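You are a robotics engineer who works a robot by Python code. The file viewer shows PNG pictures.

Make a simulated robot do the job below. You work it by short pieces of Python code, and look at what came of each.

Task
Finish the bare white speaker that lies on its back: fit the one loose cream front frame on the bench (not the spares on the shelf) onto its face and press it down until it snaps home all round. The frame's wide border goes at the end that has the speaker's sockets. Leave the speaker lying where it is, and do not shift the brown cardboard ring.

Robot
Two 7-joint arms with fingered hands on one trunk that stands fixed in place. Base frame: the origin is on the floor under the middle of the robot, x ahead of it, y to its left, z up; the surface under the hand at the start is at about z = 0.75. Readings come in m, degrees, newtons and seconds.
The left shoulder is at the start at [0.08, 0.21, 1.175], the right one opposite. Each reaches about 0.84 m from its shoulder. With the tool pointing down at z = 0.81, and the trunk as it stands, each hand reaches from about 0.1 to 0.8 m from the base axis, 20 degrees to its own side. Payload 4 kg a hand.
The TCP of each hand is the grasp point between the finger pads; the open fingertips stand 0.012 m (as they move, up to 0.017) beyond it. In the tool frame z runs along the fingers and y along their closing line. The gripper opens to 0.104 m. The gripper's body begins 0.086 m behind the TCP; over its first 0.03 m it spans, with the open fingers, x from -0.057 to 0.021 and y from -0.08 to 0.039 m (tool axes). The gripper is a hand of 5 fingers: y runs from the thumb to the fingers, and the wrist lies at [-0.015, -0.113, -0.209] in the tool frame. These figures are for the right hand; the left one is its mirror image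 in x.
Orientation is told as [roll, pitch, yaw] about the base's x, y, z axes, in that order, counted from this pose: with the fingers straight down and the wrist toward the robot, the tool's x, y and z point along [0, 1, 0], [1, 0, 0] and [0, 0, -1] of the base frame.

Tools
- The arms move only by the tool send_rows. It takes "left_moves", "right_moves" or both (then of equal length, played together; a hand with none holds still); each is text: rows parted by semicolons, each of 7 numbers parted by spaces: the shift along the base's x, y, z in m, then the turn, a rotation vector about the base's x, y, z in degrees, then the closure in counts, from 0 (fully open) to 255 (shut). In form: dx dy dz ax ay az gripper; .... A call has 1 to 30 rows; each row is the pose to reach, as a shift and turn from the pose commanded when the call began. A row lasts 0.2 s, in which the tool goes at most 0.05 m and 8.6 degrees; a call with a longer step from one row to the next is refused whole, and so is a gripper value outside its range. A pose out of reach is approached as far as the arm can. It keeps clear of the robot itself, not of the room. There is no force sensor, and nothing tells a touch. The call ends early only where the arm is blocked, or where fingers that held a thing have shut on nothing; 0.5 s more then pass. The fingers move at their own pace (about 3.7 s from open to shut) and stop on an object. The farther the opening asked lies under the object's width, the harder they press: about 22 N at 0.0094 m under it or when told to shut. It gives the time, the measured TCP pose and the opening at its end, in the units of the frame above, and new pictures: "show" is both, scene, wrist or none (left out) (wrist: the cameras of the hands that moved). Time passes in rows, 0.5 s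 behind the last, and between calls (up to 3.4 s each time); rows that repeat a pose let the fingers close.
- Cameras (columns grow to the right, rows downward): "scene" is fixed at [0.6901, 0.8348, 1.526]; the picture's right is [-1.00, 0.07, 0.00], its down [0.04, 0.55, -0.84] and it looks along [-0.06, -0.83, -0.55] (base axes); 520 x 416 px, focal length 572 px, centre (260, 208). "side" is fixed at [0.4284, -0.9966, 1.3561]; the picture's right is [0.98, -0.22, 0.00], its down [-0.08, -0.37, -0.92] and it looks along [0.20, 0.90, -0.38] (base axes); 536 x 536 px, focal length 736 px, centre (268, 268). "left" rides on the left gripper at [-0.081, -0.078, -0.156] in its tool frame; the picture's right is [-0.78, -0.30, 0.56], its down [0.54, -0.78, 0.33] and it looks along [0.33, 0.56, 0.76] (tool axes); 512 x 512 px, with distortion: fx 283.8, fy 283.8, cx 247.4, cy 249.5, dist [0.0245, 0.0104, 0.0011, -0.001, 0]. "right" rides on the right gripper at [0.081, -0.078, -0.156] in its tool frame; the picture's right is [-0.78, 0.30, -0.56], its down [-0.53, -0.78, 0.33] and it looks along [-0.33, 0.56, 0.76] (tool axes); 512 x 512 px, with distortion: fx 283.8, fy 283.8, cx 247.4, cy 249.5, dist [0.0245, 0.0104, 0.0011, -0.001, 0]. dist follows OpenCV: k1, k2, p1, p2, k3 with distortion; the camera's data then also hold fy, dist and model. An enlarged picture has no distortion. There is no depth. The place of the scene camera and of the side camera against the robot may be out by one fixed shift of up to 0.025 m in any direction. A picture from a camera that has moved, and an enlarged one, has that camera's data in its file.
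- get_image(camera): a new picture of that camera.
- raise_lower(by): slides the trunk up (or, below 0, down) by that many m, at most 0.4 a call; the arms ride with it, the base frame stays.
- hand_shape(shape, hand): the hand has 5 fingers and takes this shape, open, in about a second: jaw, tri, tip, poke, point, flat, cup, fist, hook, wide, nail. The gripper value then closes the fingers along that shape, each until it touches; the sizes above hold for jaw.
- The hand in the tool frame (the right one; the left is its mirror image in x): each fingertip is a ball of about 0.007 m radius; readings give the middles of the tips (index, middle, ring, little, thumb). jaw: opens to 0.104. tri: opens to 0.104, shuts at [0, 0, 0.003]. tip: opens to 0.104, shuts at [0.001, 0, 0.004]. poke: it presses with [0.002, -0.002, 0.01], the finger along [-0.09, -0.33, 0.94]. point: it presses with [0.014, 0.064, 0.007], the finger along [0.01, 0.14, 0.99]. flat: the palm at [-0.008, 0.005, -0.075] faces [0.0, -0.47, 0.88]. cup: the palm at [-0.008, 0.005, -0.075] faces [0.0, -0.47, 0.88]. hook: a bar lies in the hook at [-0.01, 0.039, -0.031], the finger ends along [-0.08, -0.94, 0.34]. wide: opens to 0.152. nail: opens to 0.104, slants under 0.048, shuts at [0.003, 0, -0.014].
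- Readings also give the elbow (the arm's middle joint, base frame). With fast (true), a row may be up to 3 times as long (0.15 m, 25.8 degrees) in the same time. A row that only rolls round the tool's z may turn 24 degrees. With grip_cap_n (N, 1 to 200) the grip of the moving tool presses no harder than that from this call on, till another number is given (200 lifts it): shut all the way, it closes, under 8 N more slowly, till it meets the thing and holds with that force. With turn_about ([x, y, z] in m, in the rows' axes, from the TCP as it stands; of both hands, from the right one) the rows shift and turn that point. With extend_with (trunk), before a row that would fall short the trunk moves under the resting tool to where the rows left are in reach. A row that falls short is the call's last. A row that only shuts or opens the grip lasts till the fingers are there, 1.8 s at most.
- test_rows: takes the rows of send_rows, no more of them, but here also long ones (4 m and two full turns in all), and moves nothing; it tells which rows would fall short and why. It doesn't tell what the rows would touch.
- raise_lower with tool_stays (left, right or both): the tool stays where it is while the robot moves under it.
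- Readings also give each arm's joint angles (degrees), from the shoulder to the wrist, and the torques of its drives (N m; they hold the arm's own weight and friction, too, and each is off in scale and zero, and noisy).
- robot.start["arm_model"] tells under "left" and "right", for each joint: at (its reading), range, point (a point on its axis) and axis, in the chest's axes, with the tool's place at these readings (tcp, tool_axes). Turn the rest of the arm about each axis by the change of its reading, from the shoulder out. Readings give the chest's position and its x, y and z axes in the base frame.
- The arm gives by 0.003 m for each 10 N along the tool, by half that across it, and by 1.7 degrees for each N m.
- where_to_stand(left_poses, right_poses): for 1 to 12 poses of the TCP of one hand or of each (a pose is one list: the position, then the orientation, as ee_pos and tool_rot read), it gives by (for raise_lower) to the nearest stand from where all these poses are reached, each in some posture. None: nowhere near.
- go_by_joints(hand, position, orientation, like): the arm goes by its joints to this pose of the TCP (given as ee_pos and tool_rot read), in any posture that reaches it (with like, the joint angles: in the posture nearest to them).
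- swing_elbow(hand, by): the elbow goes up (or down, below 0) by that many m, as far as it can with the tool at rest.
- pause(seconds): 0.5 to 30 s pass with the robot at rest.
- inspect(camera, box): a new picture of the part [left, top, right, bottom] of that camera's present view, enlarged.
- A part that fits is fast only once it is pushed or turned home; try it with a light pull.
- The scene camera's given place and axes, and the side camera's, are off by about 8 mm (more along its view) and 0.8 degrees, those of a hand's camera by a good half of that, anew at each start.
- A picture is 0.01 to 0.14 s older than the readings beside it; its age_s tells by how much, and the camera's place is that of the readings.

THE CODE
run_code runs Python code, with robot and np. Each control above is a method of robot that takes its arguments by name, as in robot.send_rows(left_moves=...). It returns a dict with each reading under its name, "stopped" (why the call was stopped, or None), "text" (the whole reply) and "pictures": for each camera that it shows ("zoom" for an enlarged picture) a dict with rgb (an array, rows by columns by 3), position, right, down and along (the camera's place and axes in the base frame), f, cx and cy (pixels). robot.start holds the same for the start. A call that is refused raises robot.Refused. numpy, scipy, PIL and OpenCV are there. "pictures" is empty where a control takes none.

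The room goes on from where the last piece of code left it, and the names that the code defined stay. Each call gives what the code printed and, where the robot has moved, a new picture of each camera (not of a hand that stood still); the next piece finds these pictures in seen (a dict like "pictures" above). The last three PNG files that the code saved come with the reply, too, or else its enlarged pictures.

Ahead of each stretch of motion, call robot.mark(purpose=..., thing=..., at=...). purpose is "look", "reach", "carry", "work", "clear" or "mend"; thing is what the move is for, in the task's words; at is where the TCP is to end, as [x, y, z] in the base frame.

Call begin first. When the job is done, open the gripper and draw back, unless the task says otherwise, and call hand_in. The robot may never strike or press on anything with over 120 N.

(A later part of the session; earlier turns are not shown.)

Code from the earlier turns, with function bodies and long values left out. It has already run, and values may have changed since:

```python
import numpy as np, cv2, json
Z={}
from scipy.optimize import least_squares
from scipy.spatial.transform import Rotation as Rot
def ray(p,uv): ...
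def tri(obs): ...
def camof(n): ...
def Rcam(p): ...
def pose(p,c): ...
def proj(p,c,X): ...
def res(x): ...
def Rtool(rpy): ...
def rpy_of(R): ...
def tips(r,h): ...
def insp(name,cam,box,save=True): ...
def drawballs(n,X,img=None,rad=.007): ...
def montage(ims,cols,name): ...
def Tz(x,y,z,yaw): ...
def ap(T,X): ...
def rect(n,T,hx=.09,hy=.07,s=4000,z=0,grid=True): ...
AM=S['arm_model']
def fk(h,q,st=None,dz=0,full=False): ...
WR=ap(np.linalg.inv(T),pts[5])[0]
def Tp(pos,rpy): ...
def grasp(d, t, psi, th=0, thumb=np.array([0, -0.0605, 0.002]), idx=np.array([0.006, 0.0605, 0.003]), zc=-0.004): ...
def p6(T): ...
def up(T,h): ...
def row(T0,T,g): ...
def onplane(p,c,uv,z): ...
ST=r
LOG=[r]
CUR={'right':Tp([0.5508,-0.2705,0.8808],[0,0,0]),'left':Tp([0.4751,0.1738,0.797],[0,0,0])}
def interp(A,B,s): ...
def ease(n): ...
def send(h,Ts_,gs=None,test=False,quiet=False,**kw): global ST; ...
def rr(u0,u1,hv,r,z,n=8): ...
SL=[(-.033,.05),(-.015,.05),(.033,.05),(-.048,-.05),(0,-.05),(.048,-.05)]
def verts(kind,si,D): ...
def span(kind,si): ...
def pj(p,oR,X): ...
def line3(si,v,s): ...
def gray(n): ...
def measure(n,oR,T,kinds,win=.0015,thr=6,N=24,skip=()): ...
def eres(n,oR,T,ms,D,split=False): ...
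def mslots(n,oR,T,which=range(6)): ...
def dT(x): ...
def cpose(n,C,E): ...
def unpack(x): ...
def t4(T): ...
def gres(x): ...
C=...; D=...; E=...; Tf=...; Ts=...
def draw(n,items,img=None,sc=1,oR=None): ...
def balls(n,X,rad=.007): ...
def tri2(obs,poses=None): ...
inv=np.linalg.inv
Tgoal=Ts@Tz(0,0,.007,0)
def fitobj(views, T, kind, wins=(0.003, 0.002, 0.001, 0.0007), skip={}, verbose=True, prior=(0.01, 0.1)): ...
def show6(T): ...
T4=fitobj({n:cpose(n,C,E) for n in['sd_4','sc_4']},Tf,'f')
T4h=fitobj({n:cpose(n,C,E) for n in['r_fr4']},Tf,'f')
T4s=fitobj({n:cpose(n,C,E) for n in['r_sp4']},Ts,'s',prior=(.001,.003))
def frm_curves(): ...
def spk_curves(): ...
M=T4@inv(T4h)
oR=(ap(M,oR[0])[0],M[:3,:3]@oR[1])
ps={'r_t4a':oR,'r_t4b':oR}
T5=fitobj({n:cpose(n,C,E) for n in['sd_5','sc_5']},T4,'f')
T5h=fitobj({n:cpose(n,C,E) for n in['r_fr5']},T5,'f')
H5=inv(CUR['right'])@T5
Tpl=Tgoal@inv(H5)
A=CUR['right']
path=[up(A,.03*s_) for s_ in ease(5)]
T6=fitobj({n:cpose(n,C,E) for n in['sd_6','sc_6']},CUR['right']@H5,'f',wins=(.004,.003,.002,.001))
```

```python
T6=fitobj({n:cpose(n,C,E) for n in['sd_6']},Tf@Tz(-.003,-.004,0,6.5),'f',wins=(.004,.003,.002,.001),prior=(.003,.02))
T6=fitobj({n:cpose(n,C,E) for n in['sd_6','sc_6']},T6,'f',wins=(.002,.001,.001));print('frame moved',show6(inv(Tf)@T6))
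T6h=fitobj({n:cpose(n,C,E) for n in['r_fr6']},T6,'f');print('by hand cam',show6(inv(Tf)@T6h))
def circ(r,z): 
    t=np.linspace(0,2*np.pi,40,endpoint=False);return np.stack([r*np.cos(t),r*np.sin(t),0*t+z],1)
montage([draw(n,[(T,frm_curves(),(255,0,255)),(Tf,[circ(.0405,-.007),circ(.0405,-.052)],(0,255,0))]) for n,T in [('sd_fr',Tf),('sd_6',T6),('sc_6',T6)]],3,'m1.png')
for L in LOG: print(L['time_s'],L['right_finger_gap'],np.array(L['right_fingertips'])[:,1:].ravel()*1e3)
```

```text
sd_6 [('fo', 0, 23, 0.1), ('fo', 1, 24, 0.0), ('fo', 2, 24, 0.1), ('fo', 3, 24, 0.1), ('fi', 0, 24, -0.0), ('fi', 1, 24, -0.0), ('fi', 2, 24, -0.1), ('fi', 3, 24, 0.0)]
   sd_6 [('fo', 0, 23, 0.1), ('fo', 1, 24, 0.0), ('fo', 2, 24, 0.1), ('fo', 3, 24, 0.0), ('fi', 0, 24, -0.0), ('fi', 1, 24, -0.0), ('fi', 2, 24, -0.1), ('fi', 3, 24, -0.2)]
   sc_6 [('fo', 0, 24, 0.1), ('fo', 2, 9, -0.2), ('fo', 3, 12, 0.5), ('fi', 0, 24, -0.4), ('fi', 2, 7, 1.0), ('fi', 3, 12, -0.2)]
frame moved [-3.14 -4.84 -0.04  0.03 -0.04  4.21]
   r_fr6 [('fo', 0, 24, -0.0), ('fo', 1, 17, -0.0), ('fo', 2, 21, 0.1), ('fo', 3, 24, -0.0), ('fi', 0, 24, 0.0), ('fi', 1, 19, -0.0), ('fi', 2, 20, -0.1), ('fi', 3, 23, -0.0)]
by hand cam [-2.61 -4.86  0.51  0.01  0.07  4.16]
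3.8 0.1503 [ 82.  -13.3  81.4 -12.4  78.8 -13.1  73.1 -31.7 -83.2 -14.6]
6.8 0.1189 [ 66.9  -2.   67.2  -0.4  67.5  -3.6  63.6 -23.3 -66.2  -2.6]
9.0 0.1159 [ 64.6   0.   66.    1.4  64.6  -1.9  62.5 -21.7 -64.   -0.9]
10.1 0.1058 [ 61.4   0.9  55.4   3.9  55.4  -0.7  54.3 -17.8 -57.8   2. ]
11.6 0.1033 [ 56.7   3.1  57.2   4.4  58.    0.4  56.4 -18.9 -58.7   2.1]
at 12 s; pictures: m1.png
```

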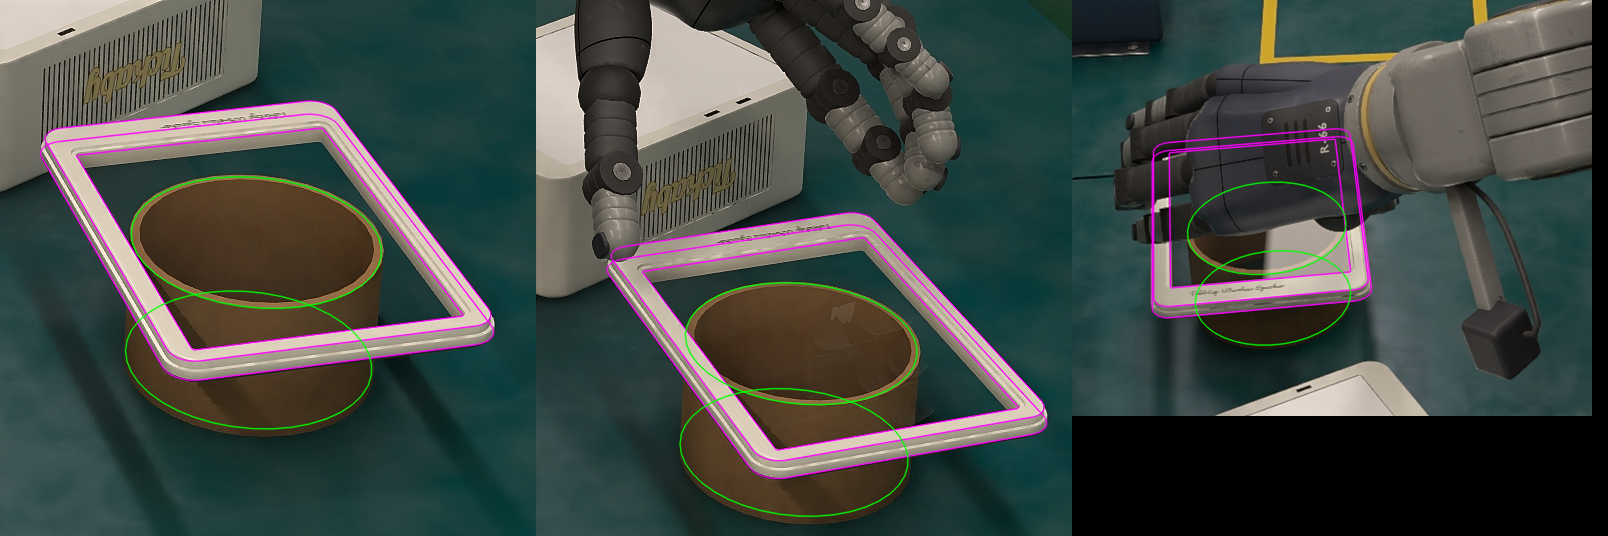

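```python
TIPR=np.array([[.006,.0598,.0025],[-.011,.0603,.0037],[-.027,.0605,-.0003],[-.0433,.058,-.0195],[0,-.0602,.0012]]);TIPL=TIPR*[-1,1,1]
WRh={'right':WR,'left':WR*[-1,1,1]};SHh={'right':np.array([.0795,-.209,.985]),'left':np.array([.0795,.211,.985])}
def graspH(h,d,t,th,ztcp,psi=0):
    # t>0 leans the wrist toward the wide end; th>0 lifts the fingers and sinks the thumb
    Rb=np.diag([1.,-1,-1]) if h=='right' else np.diag([-1.,1,-1]);sg=-1 if h=='right' else 1
    G=np.eye(4);G[:3,:3]=Rot.from_euler('z',psi,degrees=True).as_matrix()@Rot.from_euler('x',sg*th,degrees=True).as_matrix()@Rot.from_euler('y',t,degrees=True).as_matrix()@Rb
    G[:3,3]=[d,0,ztcp];return G
def reach(h,T): return round(float(np.linalg.norm(ap(T,WRh[h])[0]-SHh[h])),4)
Tf2=Tz(*T6[:2,3],Tf[2,3],np.degrees(t4(T6)[3]));print(t4(Tf2))
GRr=graspH('right',-.032,-4,1,-.0028);GL=graspH('left',.045,7,1,-.0028)
print(ap(GRr,TIPR)*1e3);print(ap(GL,TIPL)*1e3)
print('pick',reach('right',Tf2@GRr),reach('right',up(Tf2@GRr,.03)),'place',reach('left',Tgoal@GL),reach('left',up(Tgoal@GL,.02)))
for hx,hy,hd in[(.63,-.07,163),(.62,-.07,168),(.62,-.05,170)]:
    Th=Tz(hx,hy,.832,hd)
    print(hx,hy,hd,reach('right',Th@GRr),reach('left',Th@GL))
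    Rr=[up(Tf2@GRr,.025),Tf2@GRr,up(Tf2@GRr,.026),Th@GRr,Th@GRr]
    Ll=[CUR['left']]*3+[Th@Tz(.03,0,.025,0)@GL,Th@GL]
    t=robot.test_rows(right_moves=';'.join(row(CUR['right'],T,80) for T in Rr),left_moves=';'.join(row(CUR['left'],T,0) for T in Ll))['text'];print(t)
```

```text
[ 0.7744 -0.1696  0.8057  1.6439]
[[-25.8402 -59.8271  -3.8314]
 [-42.7151 -60.3686  -6.2052]
 [-58.9552 -60.5184  -3.328 ]
 [-76.5548 -57.7044  14.6418]
 [-31.9163  60.1699  -5.0475]]
[[ 50.6506  59.847   -4.9684]
 [ 33.6311  60.3315  -4.0791]
 [ 18.2378  60.4282   1.8436]
 [  4.3992  57.5613  22.8401]
 [ 44.8538 -60.17    -5.0415]]
pick 0.5839 0.5859 place 0.5823 0.5837
0.63 -0.07 163 0.5774 0.5555
every row is in reach
left fingertips at the last pose, as now bent (base frame): [[0.563, -0.111, 0.826], [0.579, -0.116, 0.827], [0.594, -0.122, 0.833], [0.607, -0.123, 0.854], [0.603, 0.0, 0.826]]
right fingertips at the last pose, as now bent (base frame): [[0.67, -0.022, 0.828], [0.687, -0.026, 0.826], [0.702, -0.031, 0.829], [0.718, -0.038, 0.847], [0.642, -0.135, 0.827]]
0.62 -0.07 168 0.5786 0.5359
every row is in reach
left fingertips at the last pose, as now bent (base frame): [[0.557, -0.116, 0.826], [0.573, -0.121, 0.827], [0.589, -0.125, 0.833], [0.602, -0.124, 0.854], [0.587, -0.003, 0.826]]
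right fingertips at the last pose, as now bent (base frame): [[0.656, -0.019, 0.828], [0.673, -0.022, 0.826], [0.689, -0.025, 0.829], [0.705, -0.031, 0.847], [0.638, -0.134, 0.827]]
0.62 -0.05 170 0.5839 0.5266
every row is in reach
left fingertips at the last pose, as now bent (base frame): [[0.558, -0.098, 0.826], [0.575, -0.102, 0.827], [0.591, -0.106, 0.833], [0.604, -0.105, 0.854], [0.585, 0.016, 0.826]]
right fingertips at the last pose, as now bent (base frame): [[0.654, 0.002, 0.828], [0.671, 0.0, 0.826], [0.687, -0.003, 0.829], [0.704, -0.008, 0.847], [0.64, -0.113, 0.827]]
at 12 s; pictures: scene, side
```

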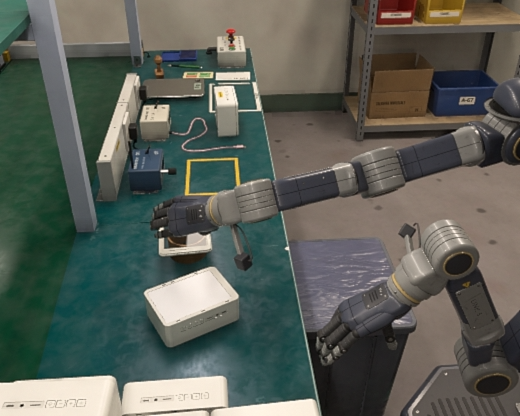

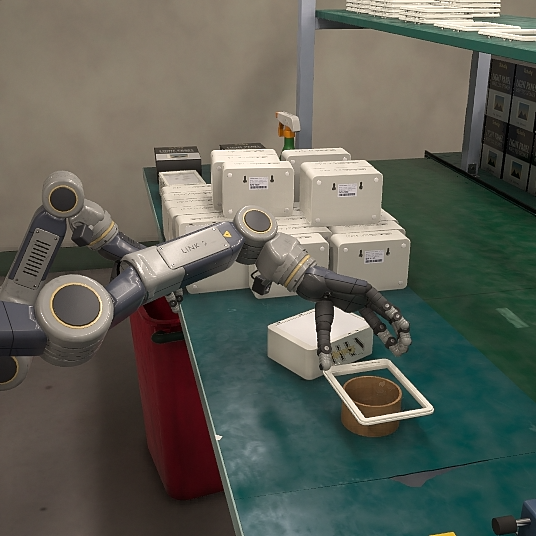

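```python
GRr=graspH('right',-.035,-4,1,-.0028,psi=3);GL=graspH('left',.047,7,1,-.0028)
Th=Tz(.63,-.07,.832,164)
for dd in (0,-.02,-.05):
    Rr=[up(Tf2@GRr,.026),Th@GRr,Th@GRr];Ll=[CUR['left'],Th@Tz(.03,0,.025,0)@GL,Th@Tz(dd,0,0,0)@GL]
    print(dd,robot.test_rows(right_moves=';'.join(row(CUR['right'],T,80) for T in Rr),left_moves=';'.join(row(CUR['left'],T,0) for T in Ll))['text'].split('\nleft fingertips')[0][:400])
Tg=Tf2@GRr;print(ap(GRr,TIPR)*1e3,reach('right',Tg))
robot.mark(purpose='mend',thing='loose cream front frame: grip it anew',at=[float(v) for v in Tg[:3,3]])
A=CUR['right'];B=up(Tg,.016)
path=[interp(A,B,s_) for s_ in ease(10)];gs=[76,68,60,52,48,48,48,48,48,48]
for T in path: print(round(ap(inv(Tf2)@T,TIPR)[:,2].min()-.007,4),end=' ')
t=send('right',path,gs,test=True);print(t)
if t.startswith('every row'):
    send('right',path,gs);print(ap(inv(Tf2),tips(ST,'right'))*1e3)
    insp('r_fr7','right',[20,90,360,430],0);insp('sd_7','side',[305,315,445,455],0)
    T7h=fitobj({n:cpose(n,C,E) for n in['r_fr7']},Tf2,'f');print('by hand cam',show6(inv(Tf2)@T7h));print(ap(inv(T7h),tips(ST,'right'))*1e3)
    montage([draw(n,[(T,frm_curves(),(255,0,255)),balls(n,tips(ST,'right'))]) for n,T in [('r_fr7',T7h),('sd_7',Tf2)]],2,'m1.png')
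```

```text
0 every row is in reach
-0.02 every row is in reach
-0.05 every row is in reach
[[-25.7176 -59.4227  -3.8314]
 [-42.541  -60.8467  -6.2052]
 [-58.7509 -61.8462  -3.328 ]
 [-76.4737 -59.9571  14.6418]
 [-38.0655  60.0919  -5.0475]] 0.5868
0.0162 0.0151 0.0137 0.0121 0.0105 0.009 0.0072 0.0057 0.004 0.0028 every row is in reach
right fingertips at the last pose, as now bent (base frame): [[0.832, -0.191, 0.818], [0.835, -0.207, 0.816], [0.837, -0.223, 0.819], [0.837, -0.241, 0.836], [0.717, -0.211, 0.817]]
time_s: 14.8
right_ee_pos: [0.7758, -0.2035, 0.8179]
right_tool_rot: [4.1, -1.1, 7.3]
right_finger_gap: 0.1188
right_shape: wide
right_fingertips: [[0.0059, 0.0683, -0.0005], [-0.0105, 0.0691, -0.0019], [-0.0276, 0.0689, -0.0047], [-0.0429, 0.0658, -0.0264], [0.0005, -0.0688, -0.0043]]
right_joint angles: [7.4, 84.4, -20.8, 20.8, 29.7, -66.3, -6.8]
right_joint torques: [0.15, 14.82, 1.58, 5.91, 0.09, 0.83, 0.07]
right_elbow: [0.3735, -0.2574, 0.9339]
right joints allow a turn about the tool's z of: [40.0, -10.0]
trunk travel left (down, up): [-0.36, 0.48]
chest position: [0.0029, 0.0001, 0.9855]
chest axes: [[1.0, 0.0, -0.0033], [0.0, 1.0, 0.0003], [0.0033, -0.0003, 1.0]]
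cmd [ 0.777  -0.2045  0.8189  4.     -1.      7.1885]
[[-24.3281 -66.7416  14.4663]
 [-40.7188 -68.4293  14.7055]
 [-57.9622 -69.1362  16.2716]
 [-74.9394 -66.5599  36.7588]
 [-37.4214  69.8892  15.2379]]
   r_fr7 [('fo', 0, 24, 0.2), ('fo', 1, 7, 0.5), ('fo', 2, 21, 0.8), ('fo', 3, 24, -0.0), ('fi', 0, 24, -0.2), ('fi', 1, 21, -0.2), ('fi', 2, 24, -0.4), ('fi', 3, 24, -0.0)]
by hand cam [-0.48  0.6   0.88  0.14 -0.11 -0.06]
[[-23.747  -67.3367  13.7977]
 [-40.1354 -69.0409  14.0723]
 [-57.3751 -69.7619  15.6729]
 [-74.3159 -67.1537  36.1862]
 [-36.9816  69.2819  14.2634]]
at 15 s; pictures: scene, right, side, m1.png
```

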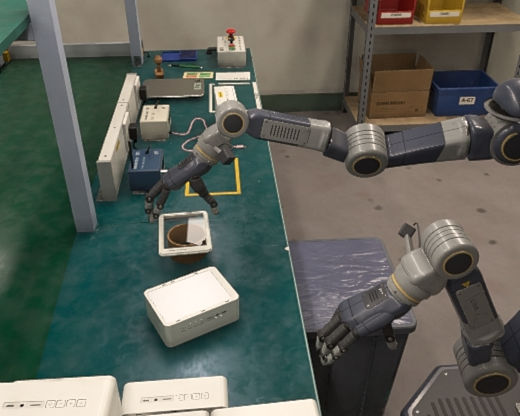

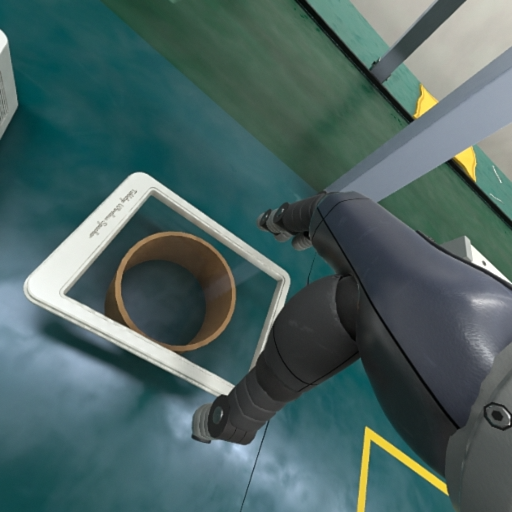

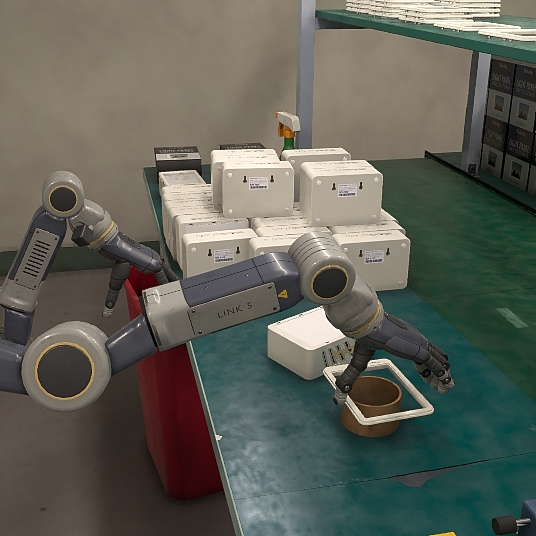

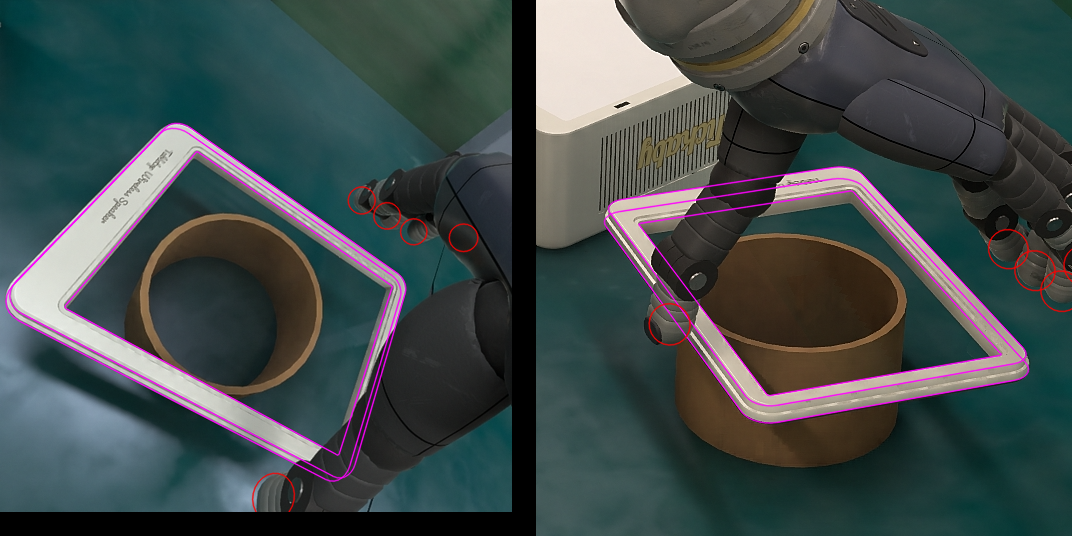

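```python
Tg=Tf2@Tz(0,-.0007,.0007,0)@GRr
A=CUR['right'];path=[interp(A,Tg,s_) for s_ in ease(4)]+[Tg,Tg];gs=[50,53,56,60,74,102]
send('right',path,gs,grip_cap_n=15);print(ap(inv(Tf2),tips(ST,'right'))*1e3)
insp('r_fr8','right',[0,90,360,450],0);insp('sd_8','side',[305,315,445,455],0);insp('sc_8','scene',[135,185,235,265],0)
T8=fitobj({n:cpose(n,C,E) for n in['sd_8','sc_8']},Tf2,'f');print('frame moved',show6(inv(Tf2)@T8))
T8h=fitobj({n:cpose(n,C,E) for n in['r_fr8']},T8,'f');print('by hand cam',show6(inv(Tf2)@T8h));print(ap(inv(T8h),tips(ST,'right'))*1e3)
montage([Z[n]['rgb'] for n in ['r_fr8','sd_8','sc_8']],3,'m1.png')
```

```text
time_s: 17.2
right_ee_pos: [0.7765, -0.2042, 0.8052]
right_tool_rot: [4.1, -1.2, 7.3]
right_finger_gap: 0.1079
right_shape: wide
right_fingertips: [[0.0057, 0.0587, 0.0034], [-0.0109, 0.0591, 0.0018], [-0.0271, 0.0557, 0.0001], [-0.0426, 0.0549, -0.0182], [0.0, -0.0589, 0.0012]]
right_joint angles: [7.6, 82.8, -20.7, 21.3, 29.6, -65.1, -7.0]
right_joint torques: [-0.01, 13.88, 1.3, 4.51, 0.08, 0.63, -0.11]
right_elbow: [0.3723, -0.2556, 0.9296]
right joints allow a turn about the tool's z of: [40.0, -10.0]
trunk travel left (down, up): [-0.36, 0.48]
chest position: [0.0024, 0.0002, 0.9855]
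chest axes: [[1.0, 0.0, -0.0029], [0.0, 1.0, 0.0002], [0.0029, -0.0002, 1.0]]
cmd [ 0.7777 -0.2045  0.8036  4.     -1.      7.1885]
[[-25.5148 -57.8782  -2.219 ]
 [-42.1409 -59.1739  -1.8017]
 [-58.5821 -56.6521  -1.3356]
 [-75.3891 -56.4051  15.7888]
 [-37.7328  59.2429  -2.8954]]
   sd_8 [('fo', 0, 13, -0.1), ('fo', 1, 24, 0.0), ('fo', 2, 19, 0.1), ('fo', 3, 21, 0.0), ('fi', 0, 15, 0.2), ('fi', 1, 24, -0.1), ('fi', 2, 16, -0.2), ('fi', 3, 24, 0.0)]
   sc_8 [('fo', 0, 24, 0.3), ('fo', 1, 23, 0.2), ('fo', 2, 18, -0.0), ('fo', 3, 18, 0.5), ('fi', 0, 24, -0.2), ('fi', 1, 18, -0.3), ('fi', 2, 16, -0.2), ('fi', 3, 24, -0.2)]
frame moved [ 1.18  1.07 -0.02  0.06 -0.06 -1.02]
   r_fr8 [('fo', 0, 24, 0.2), ('fo', 2, 20, 0.9), ('fo', 3, 24, 0.0), ('fi', 0, 24, -0.2), ('fi', 1, 8, -0.3), ('fi', 2, 20, -0.5), ('fi', 3, 24, -0.2)]
by hand cam [ 1.1   1.21 -0.82 -0.17  0.07 -1.15]
[[-25.4236 -59.6099  -1.5969]
 [-42.0209 -61.2401  -1.2034]
 [-58.5099 -59.05    -0.75  ]
 [-75.3381 -59.19    16.3548]
 [-39.9881  57.244   -1.9501]]
at 17 s; pictures: scene, right, side, m1.png
```

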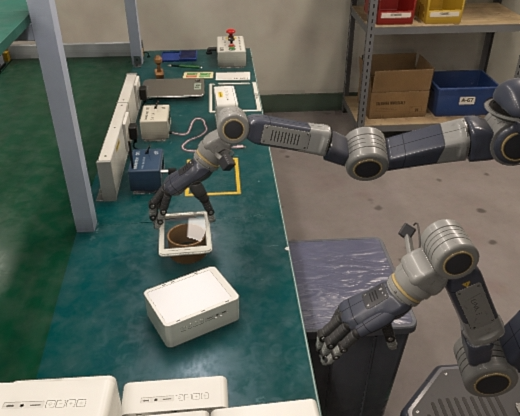

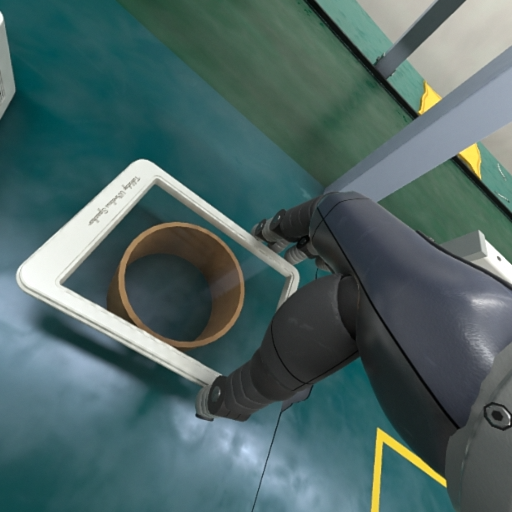

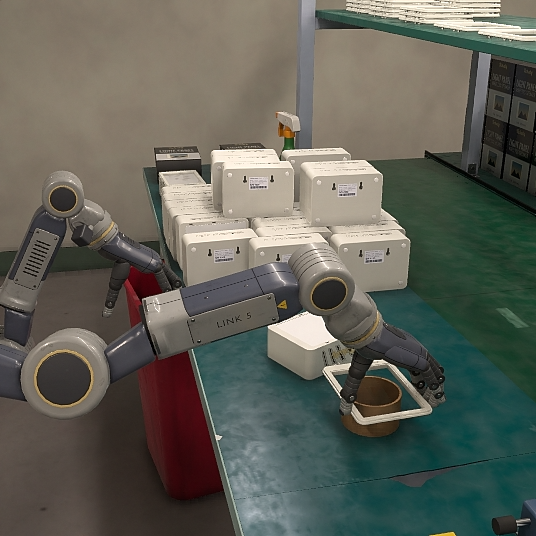

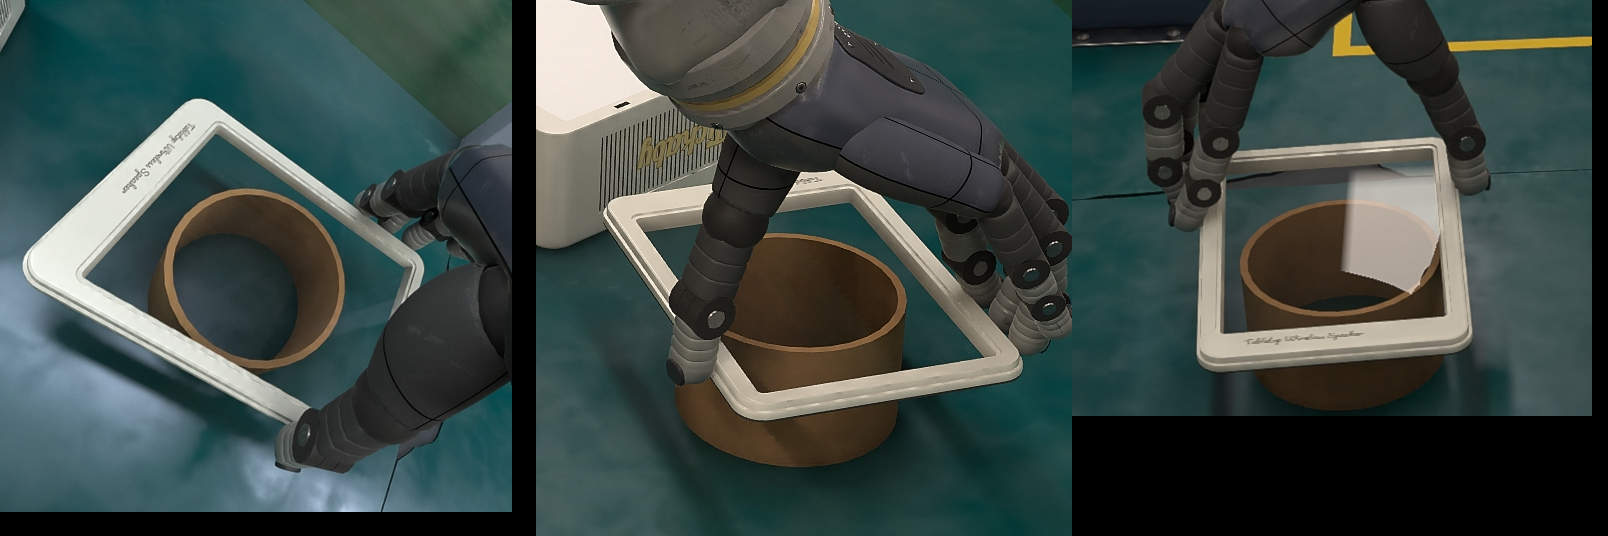

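```python
insp('r_t8a','right',[240,200,320,280],0);insp('r_t8b','right',[175,355,255,435],0);insp('sd_t8a','side',[328,385,368,425],0);insp('sd_t8b','side',[410,378,450,418],0);insp('sc_t8a','scene',[142,205,177,233],0);insp('sc_t8b','scene',[192,200,227,228],0)
montage([draw(n,[balls(n,tips(ST,'right'))]) for n in ['r_t8a','sd_t8b','sc_t8a','r_t8b','sd_t8a','sc_t8b']],3,'m1.png')
```

```text
at 17 s; pictures: m1.png
```

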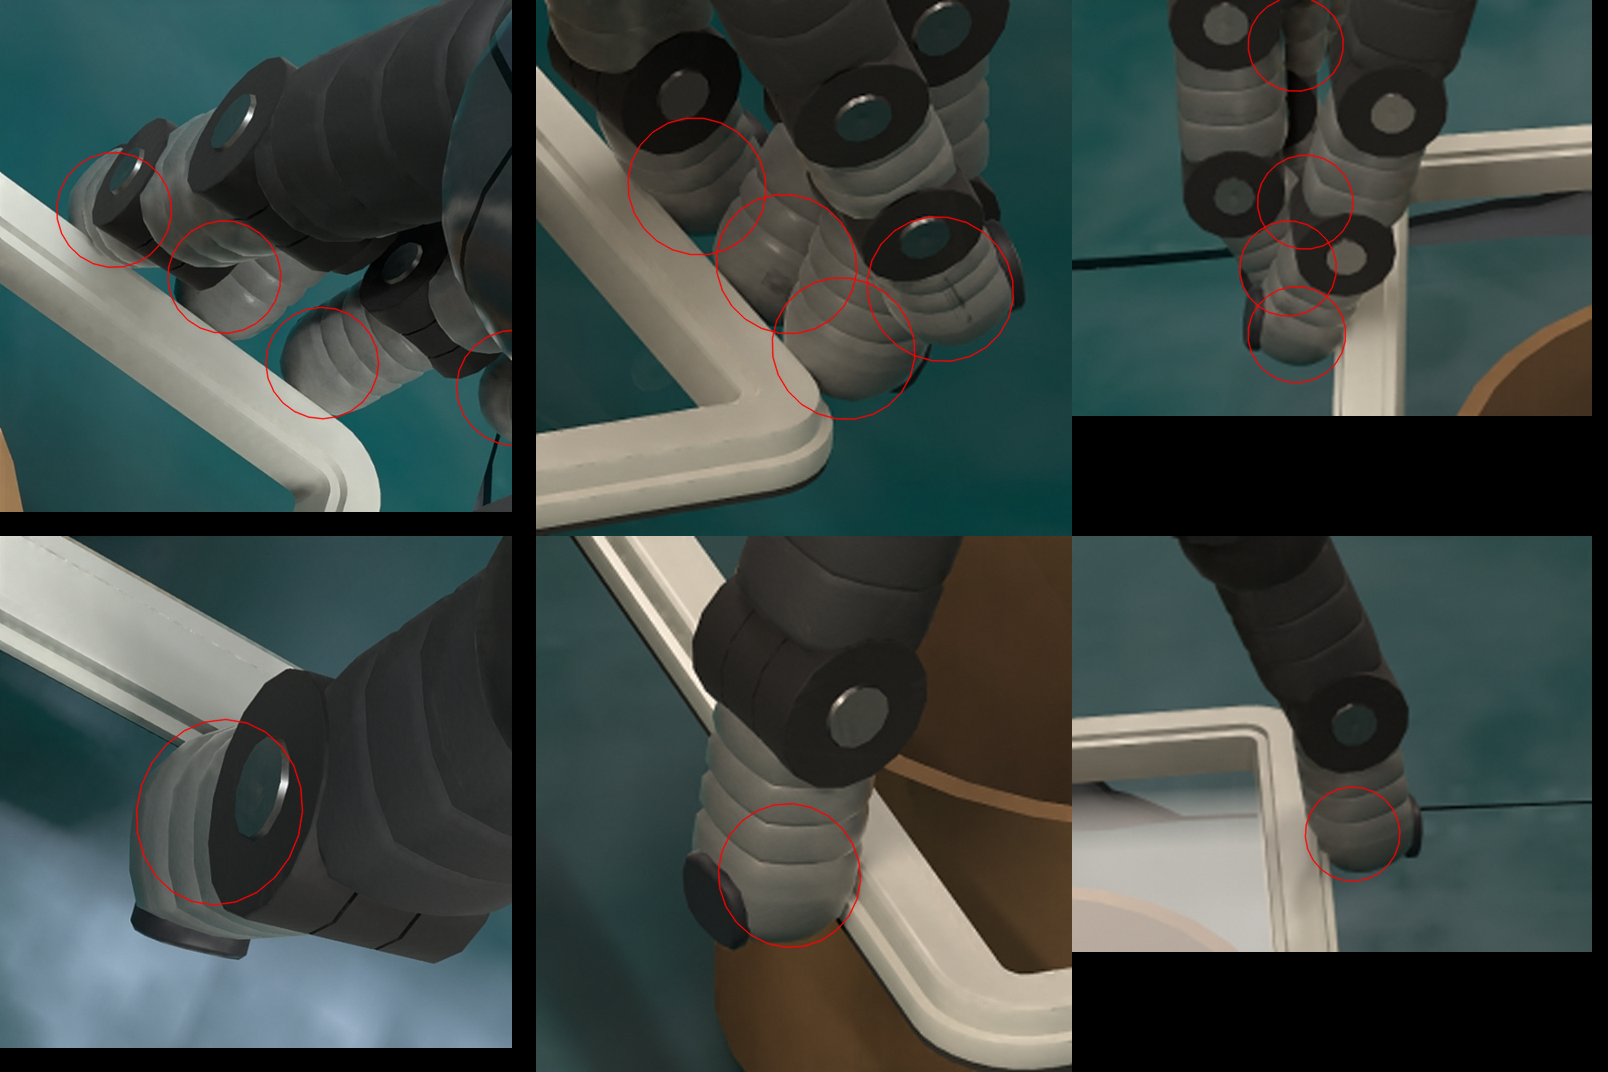

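```python
oR=cpose('r_fr8',C,E);M=T8@inv(T8h);oR=(ap(M,oR[0])[0],M[:3,:3]@oR[1]);ps={'r_t8a':oR,'r_t8b':oR}
for nm,ob in [('index',dict(r_t8a=(122,212),sd_t8b=(154,172),sc_t8a=(227,322))),('middle',dict(r_t8a=(228,288),sd_t8b=(243,258))),('ring',dict(r_t8a=(334,363),sd_t8b=(311,336))),('thumb',dict(r_t8b=(218,290),sd_t8a=(246,332),sc_t8b=(287,288))),('idxDIP+',dict(r_t8a=(126,170),sc_t8a=(274,258))),('thumbIP+',dict(r_t8b=(262,252),sc_t8b=(282,187)))]:
    X,e=tri2(ob,ps);print(nm,'frame',ap(inv(T8),X)[0]*1e3,e)
```

```text
index frame [-25.8997 -58.6704  -0.1456] [0.17, 0.27, 0.19]
middle frame [-42.878  -59.704   -0.5335] [0.13, 0.13]
ring frame [-59.3934 -58.7869   0.6992] [0.12, 0.12]
thumb frame [-40.3563  58.484   -1.6171] [0.09, 0.06, 0.11]
idxDIP+ frame [-19.478  -50.5952  14.8445] [0.11, 0.11]
thumbIP+ frame [-32.9274  58.5438  21.3621] [0.01, 0.01]
at 17 s; pictures: none, as the robot has not moved
```

```python
def Tcam(n):
    o,R=cpose(n,C,E);T=np.eye(4);T[:3,:3]=R;T[:3,3]=o;return T
K8=inv(Tcam('r_fr8'))@T8h
robot.mark(purpose='carry',thing='cream front frame',at=[float(v) for v in (Th@GRr)[:3,3]])
A=CUR['right'];path=[up(A,.022*s_) for s_ in ease(5)]
send('right',path)
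insp('r_fr9','right',[0,90,360,450],0);insp('sd_9','side',[305,300,445,440],0);insp('sc_9','scene',[135,180,235,260],0)
T9h=fitobj({n:cpose(n,C,E) for n in['r_fr9']},Tcam('r_fr9')@K8,'f');K9=inv(Tcam('r_fr9'))@T9h;print('in hand change',show6(inv(K8)@K9))
T9=fitobj({n:cpose(n,C,E) for n in['sd_9','sc_9']},T9h,'f');print('frame moved',show6(inv(Tf2)@T9))
montage([draw(n,[(T,frm_curves(),(255,0,255))]) for n,T in [('r_fr9',T9h),('sd_9',T9),('sc_9',T9)]],3,'m1.png')
```

```text
STOPPED stopped in row 5 (right hand): the held thing left the tool; the commanded pose is now the measured one time_s: 18.9
left_ee_pos: [0.4737, 0.1733, 0.7959]
left_tool_rot: [0.0, 0.2, 0.0]
left_finger_gap: 0.1036
left_shape: jaw
left_fingertips: [[-0.0063, 0.0581, 0.0036], [0.0119, 0.0587, 0.0047], [0.0278, 0.0602, 0.0006], [0.0428, 0.0569, -0.0192], [0.0003, -0.06, 0.0016]]
left_joint angles: [-12.7, 36.4, 9.9, 116.9, -8.3, -115.5, -3.4]
left_joint torques: [0.25, 8.16, -0.16, 2.44, 0.1, 0.9, 0.1]
left_elbow: [0.2379, 0.1727, 0.7321]
right_ee_pos: [0.7761, -0.2042, 0.8254]
right_tool_rot: [4.0, -1.0, 7.3]
right_finger_gap: 0.0944
right_shape: wide
right_fingertips: [[0.0068, 0.0455, 0.0067], [-0.0114, 0.053, 0.0036], [-0.0272, 0.0528, 0.0014], [-0.043, 0.0537, -0.0171], [-0.0004, -0.0494, 0.0036]]
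right_joint angles: [7.3, 85.3, -20.5, 20.2, 29.5, -66.8, -6.9]
right_joint torques: [-0.03, 15.21, 1.61, 5.88, 0.15, 0.91, 0.06]
right_elbow: [0.3734, -0.2553, 0.9433]
right joints allow a turn about the tool's z of: [40.0, -10.0]
trunk travel left (down, up): [-0.36, 0.48]
chest position: [0.0029, 0.0001, 0.9855]
chest axes: [[1.0, 0.0, -0.0033], [0.0, 1.0, 0.0003], [0.0033, -0.0003, 1.0]]
stopped in row 5 (right hand): the held thing left the tool; the commanded pose is now the measured one
cmd [ 0.7777 -0.2045  0.8256  4.     -1.      7.1885]
   r_fr9 [('fo', 2, 9, 0.8), ('fo', 3, 5, -0.2), ('fi', 0, 5, 0.0), ('fi', 1, 10, -0.2), ('fi', 2, 7, -0.4), ('fi', 3, 20, -0.0)]
in hand change [ 3.47 -0.19 -9.27 -6.94  7.92  1.65]
   sd_9 [('fo', 2, 23, 0.3), ('fo', 3, 4, -1.1), ('fi', 0, 17, -0.2), ('fi', 1, 5, 0.4), ('fi', 2, 18, -0.4), ('fi', 3, 18, -0.4)]
   sc_9 [('fo', 2, 4, -0.3), ('fo', 3, 7, -0.2), ('fi', 0, 7, -1.2), ('fi', 1, 14, -0.2), ('fi', 2, 8, 0.7), ('fi', 3, 5, 0.7)]
frame moved [ 2.12 -1.16  7.55 -4.33  7.42  3.19]
at 19 s; pictures: scene, right, side, m1.png
```

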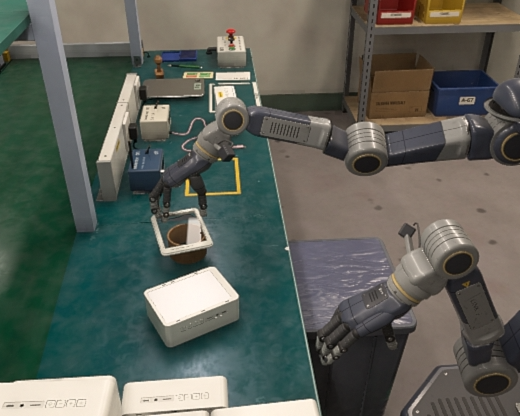

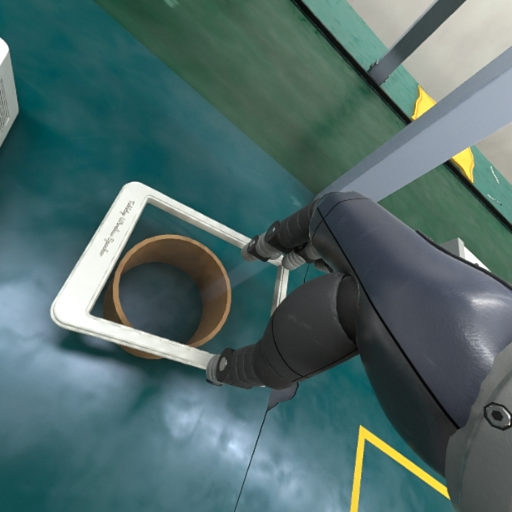

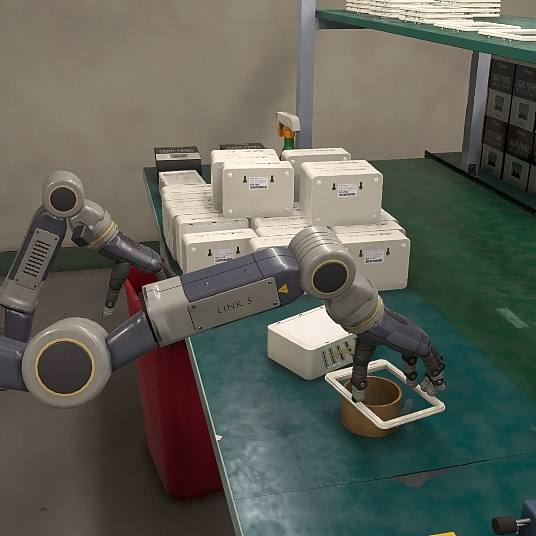

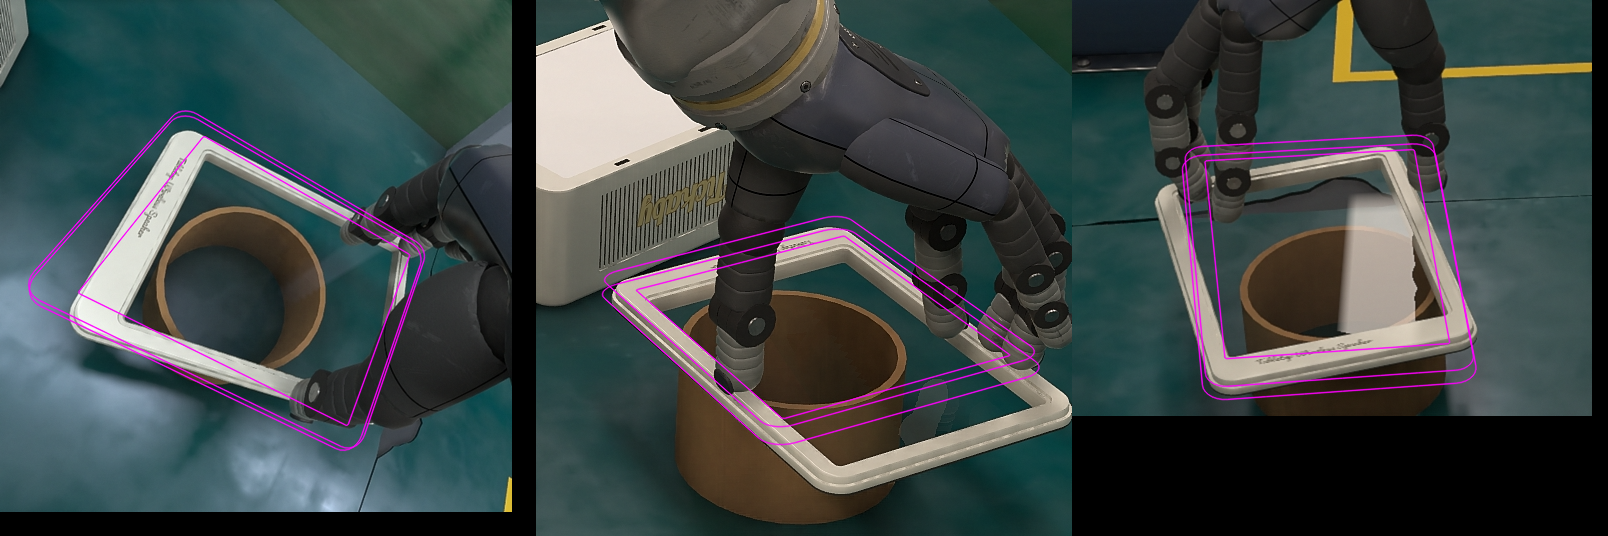

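```python
CUR['right']=Tp(ST['right_ee_pos'],ST['right_tool_rot'])
pts=np.array([onplane(Z['sd_9'],C['side'],uv,Tf[2,3]) for uv in [(104,296),(310,247),(508,403),(299,467)]]);print(pts)
d=pts[0]+pts[1]-pts[2]-pts[3];d/=np.linalg.norm(d);T9=Tz(*(pts.mean(0)+d*.0044),np.degrees(np.arctan2(d[1],d[0])))
insp('sd_9b','side',[310,315,455,460],0)
T9=fitobj({n:cpose(n,C,E) for n in['sd_9b','sc_9']},T9,'f');print('frame moved',show6(inv(Tf)@T9),t4(T9))
T9h=fitobj({n:cpose(n,C,E) for n in['r_fr9']},T9,'f');print(show6(inv(T9)@T9h))
montage([draw(n,[(T,frm_curves(),(255,0,255)),(Tf,[circ(.0405,-.007),circ(.0405,-.055)],(0,255,0))]) for n,T in [('r_fr9',T9h),('sd_9b',T9),('sc_9',T9)]],3,'m1.png')
Tf3=Tz(*T9[:2,3],Tf[2,3],np.degrees(t4(T9)[3]))
for d_ in(-.035,-.02,0,.02,.04):
    print(d_,[reach('right',Tf3@graspH('right',d_,t_,th__,-.008,psi=p_)) for t_,th__,p_ in [(-4,1,3),(0,0,0),(0,3,0),(0,6,0),(0,10,0)]])
```

```text
[[ 0.7229 -0.1302  0.8057]
 [ 0.8115 -0.1118  0.8057]
 [ 0.8391 -0.2301  0.8057]
 [ 0.7536 -0.2516  0.8057]]
   sd_9b [('fo', 0, 17, 0.0), ('fo', 1, 24, 0.2), ('fo', 2, 24, 0.0), ('fo', 3, 14, -0.2), ('fi', 0, 16, 0.3), ('fi', 1, 24, -0.0), ('fi', 2, 20, 0.0), ('fi', 3, 22, -0.2)]
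   sc_9 [('fo', 0, 24, 0.3), ('fo', 1, 18, -0.2), ('fo', 2, 23, 0.3), ('fo', 3, 24, -0.5), ('fi', 0, 24, -0.5), ('fi', 1, 6, 0.3), ('fi', 2, 13, 0.5), ('fi', 3, 24, 0.0)]
frame moved [-10.12 -12.69  -0.05   0.04  -0.05  14.25] [ 0.7823 -0.1766  0.8056  1.8191]
   r_fr9 [('fo', 0, 24, 0.5), ('fo', 1, 9, 0.2), ('fo', 2, 16, 0.3), ('fo', 3, 20, 0.0), ('fi', 0, 24, -0.5), ('fi', 1, 13, -0.0), ('fi', 2, 18, -0.3), ('fi', 3, 18, 0.0)]
[-0.45  0.38 -0.24  0.42 -0.15 -0.04]
-0.035 [0.612, 0.6071, 0.5966, 0.5866, 0.5739]
-0.02 [0.607, 0.6025, 0.592, 0.5819, 0.5691]
0 [0.6008, 0.597, 0.5864, 0.5762, 0.5632]
0.02 [0.5952, 0.592, 0.5814, 0.5711, 0.558]
0.04 [0.5902, 0.5878, 0.577, 0.5666, 0.5535]
at 19 s; pictures: m1.png
```

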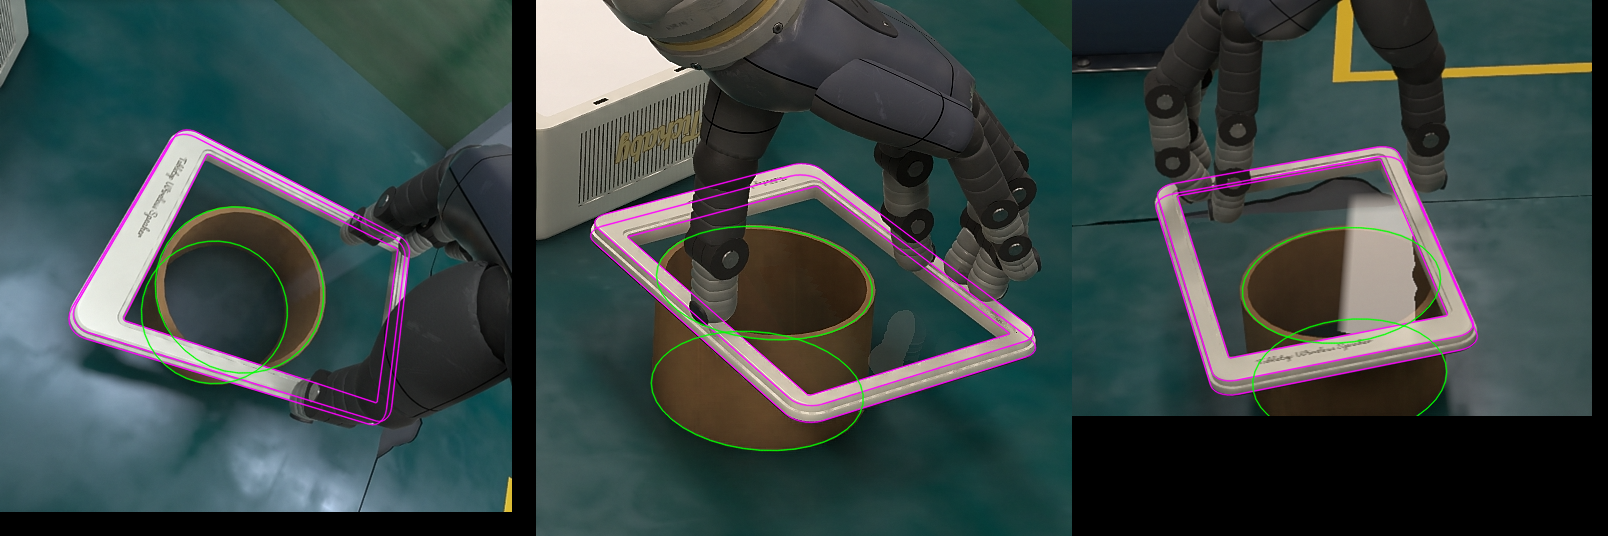

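```python
TIPC=np.array([[.006,.0105,.004],[-.011,.0105,.004],[-.027,.0115,0],[-.042,.013,-.012],[0,-.011,.003]])
def pinch(a,idx=(.056,.0485),beta=0,zc=-.0035):
    # a: approach heading in the frame's axes; thumb on top
    z=np.array([np.cos(np.radians(a)),np.sin(np.radians(a)),0]);y=np.array([0,0,-1.]);x_=np.cross(y,z)
    R=Rot.from_rotvec(-x_*np.radians(beta)).as_matrix()@np.stack([x_,y,z],1)
    G=np.eye(4);G[:3,:3]=R;G[:3,3]=np.array([idx[0],idx[1],zc])-R@np.array([.006,0,.004]);return G
def sdf_box(P,hu,hv,z0,z1,r=.009):
    q=np.abs(P[:,:2])-[hu-r,hv-r];d2=np.linalg.norm(np.maximum(q,0),axis=1)+np.minimum(q.max(1),0)-r
    dz=np.maximum(z0-P[:,2],P[:,2]-z1);return np.hypot(np.maximum(d2,0),np.maximum(dz,0))+np.minimum(np.maximum(d2,dz),0)
# outline of the little-finger side of the nearly shut hand (tool x,z), taken at all heights
OUT=np.vstack([np.linspace(a,b,12) for a,b in [([-.034,.012,.004],[-.050,.015,-.010]),([-.050,.015,-.010],[-.058,.02,-.06]),([-.058,.02,-.06],[-.058,.0,-.13])]])
for a in(-122,-126,-130,-135,-140):
    GP=pinch(a);Tpk=Tf3@GP;Tpl=Tgoal@Tz(.027,0,.004,0)@GP
    print(a,'speaker clearance',sdf_box(ap(inv(Ts)@Tpk,OUT),.074,.054,-.06,0).min().round(4),'reach',reach('right',Tpk),reach('right',Tpl),(ap(GP,TIPC)[[0,1,4],:2]*1e3).round(1).ravel())
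GP=pinch(-130);Tpk=Tf3@GP;Tpl=Tgoal@Tz(.027,0,.004,0)@GP
print(np.array(p6(Tpk)),np.array(p6(Tpl)),np.degrees(Rot.from_matrix(Tpk[:3,:3]@CUR['right'][:3,:3].T).as_rotvec()))
def back(T,d,h=0):
    T=T.copy();T[:3,3]-=T[:3,2]*d;T[2,3]+=h;return T
def ik(h,T,q0,swivel=None):
    lo,hi=np.array(AM[h]['range']).T
    def f(q):
        M=fk(h,q,ST);return np.r_[(M[:3,3]-T[:3,3])*100,Rot.from_matrix(M[:3,:3]@T[:3,:3].T).as_rotvec()*20,(q[2]-q0[2])*.05]
    s_=least_squares(f,q0);return s_.x,s_.cost
for nm,T in(('pre',back(Tpk,.04)),('pick',Tpk),('mid',up(interp(Tpk,Tpl,.4),.05)),('place',Tpl)):
    for j3 in(-90,-50,-20,20,50):
        q,c=ik('right',T,np.array([0,60,j3,60,0,-70,150.]));print(nm,q.round(0),round(c,4),fk('right',q,ST,full=True)[1][3])
```

```text
-122 speaker clearance 0.0228 reach 0.4782 0.5859 [56.  48.5 70.4 39.5 61.6 46.2]
-126 speaker clearance 0.0192 reach 0.4888 0.5712 [56.  48.5 69.8 38.5 61.4 45.8]
-130 speaker clearance 0.0152 reach 0.5003 0.5567 [56.  48.5 69.  37.6 61.2 45.4]
-135 speaker clearance 0.0098 reach 0.5158 0.539 [56.  48.5 68.  36.5 60.9 45. ]
-140 speaker clearance 0.0036 reach 0.5322 0.5219 [56.  48.5 66.9 35.5 60.6 44.5]
code32:17: UserWarning: Gimbal lock detected. Setting third angle to zero since it is not possible to uniquely determine all angles.
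  print(np.array(p6(Tpk)),np.array(p6(Tpl)),np.degrees(Rot.from_matrix(Tpk[:3,:3]@CUR['right'][:3,:3].T).as_rotvec()))
[   0.7205   -0.1271    0.8022 -154.2268   90.        0.    ] [  0.6951  -0.0502   0.8131 103.5235  90.       0.    ] [-114.8141   14.5789  110.0926]
pre [  9.  80. -90.  68.  27. -84. 270.] 0.0 [ 0.3685 -0.2738  0.9323]
pre [ -0.  57. -50.  68.  -8. -88. 247.] 0.0 [ 0.3247 -0.2244  0.812 ]
pre [-15.  49. -20.  68. -28. -84. 233.] 0.0 [ 0.2884 -0.162   0.7744]
pre [-37.  49.  20.  68. -51. -73. 220.] 0.0 [ 0.2466 -0.0753  0.7744]
pre [-51.  57.  50.  68. -69. -61. 212.] 0.0 [ 0.2204 -0.0081  0.812 ]
pick [  8.  81. -90.  60.  29. -77. 266.] 0.0 [ 0.37   -0.2707  0.9373]
pick [  1.  61. -50.  60.  -5. -82. 246.] 0.0 [ 0.3358 -0.227   0.8291]
pick [-12.  54. -20.  60. -26. -78. 233.] 0.0 [ 0.3059 -0.1673  0.792 ]
pick [-32.  54.  20.  60. -50. -69. 220.] 0.0 [ 0.271  -0.0815  0.792 ]
pick [-45.  61.  50.  60. -70. -57. 212.] 0.0 [ 0.2507 -0.0178  0.8291]
mid [ 31.  87. -90.  81.  50. -49. 230.] 0.0 [ 0.3272 -0.3793  0.9715]
mid [ 20.  59. -50.  81.  28. -68. 202.] 0.0 [ 0.3097 -0.3096  0.82  ]
mid [  3.  49. -20.  81.  13. -74. 186.] 0.0 [ 0.2941 -0.2277  0.7756]
mid [-23.  49.  20.  81.  -4. -75. 166.] 0.0 [ 0.2757 -0.1206  0.7756]
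mid [-40.  59.  50.  81. -20. -72. 148.] 0.0 [ 0.2632 -0.0381  0.82  ]
place [ 23.  84. -90.  37. 137. -65. 103.] 0.0 [ 0.3468 -0.3431  0.9521]
place [ 18.  72. -50.  37.  96. -76. 109.] 0.0 [ 0.3413 -0.3121  0.8789]
place [ 10.  67. -20.  37.  69. -85. 108.] 0.0 [ 0.3415 -0.2647  0.8487]
place [ -2.  67.  20.  37.  34. -94. 101.] 0.0 [ 0.3468 -0.193   0.8486]
place [-10.  72.  50.  37.   6. -97.  93.] 0.0 [ 0.3535 -0.146   0.8788]
at 19 s; pictures: none, as the robot has not moved
```

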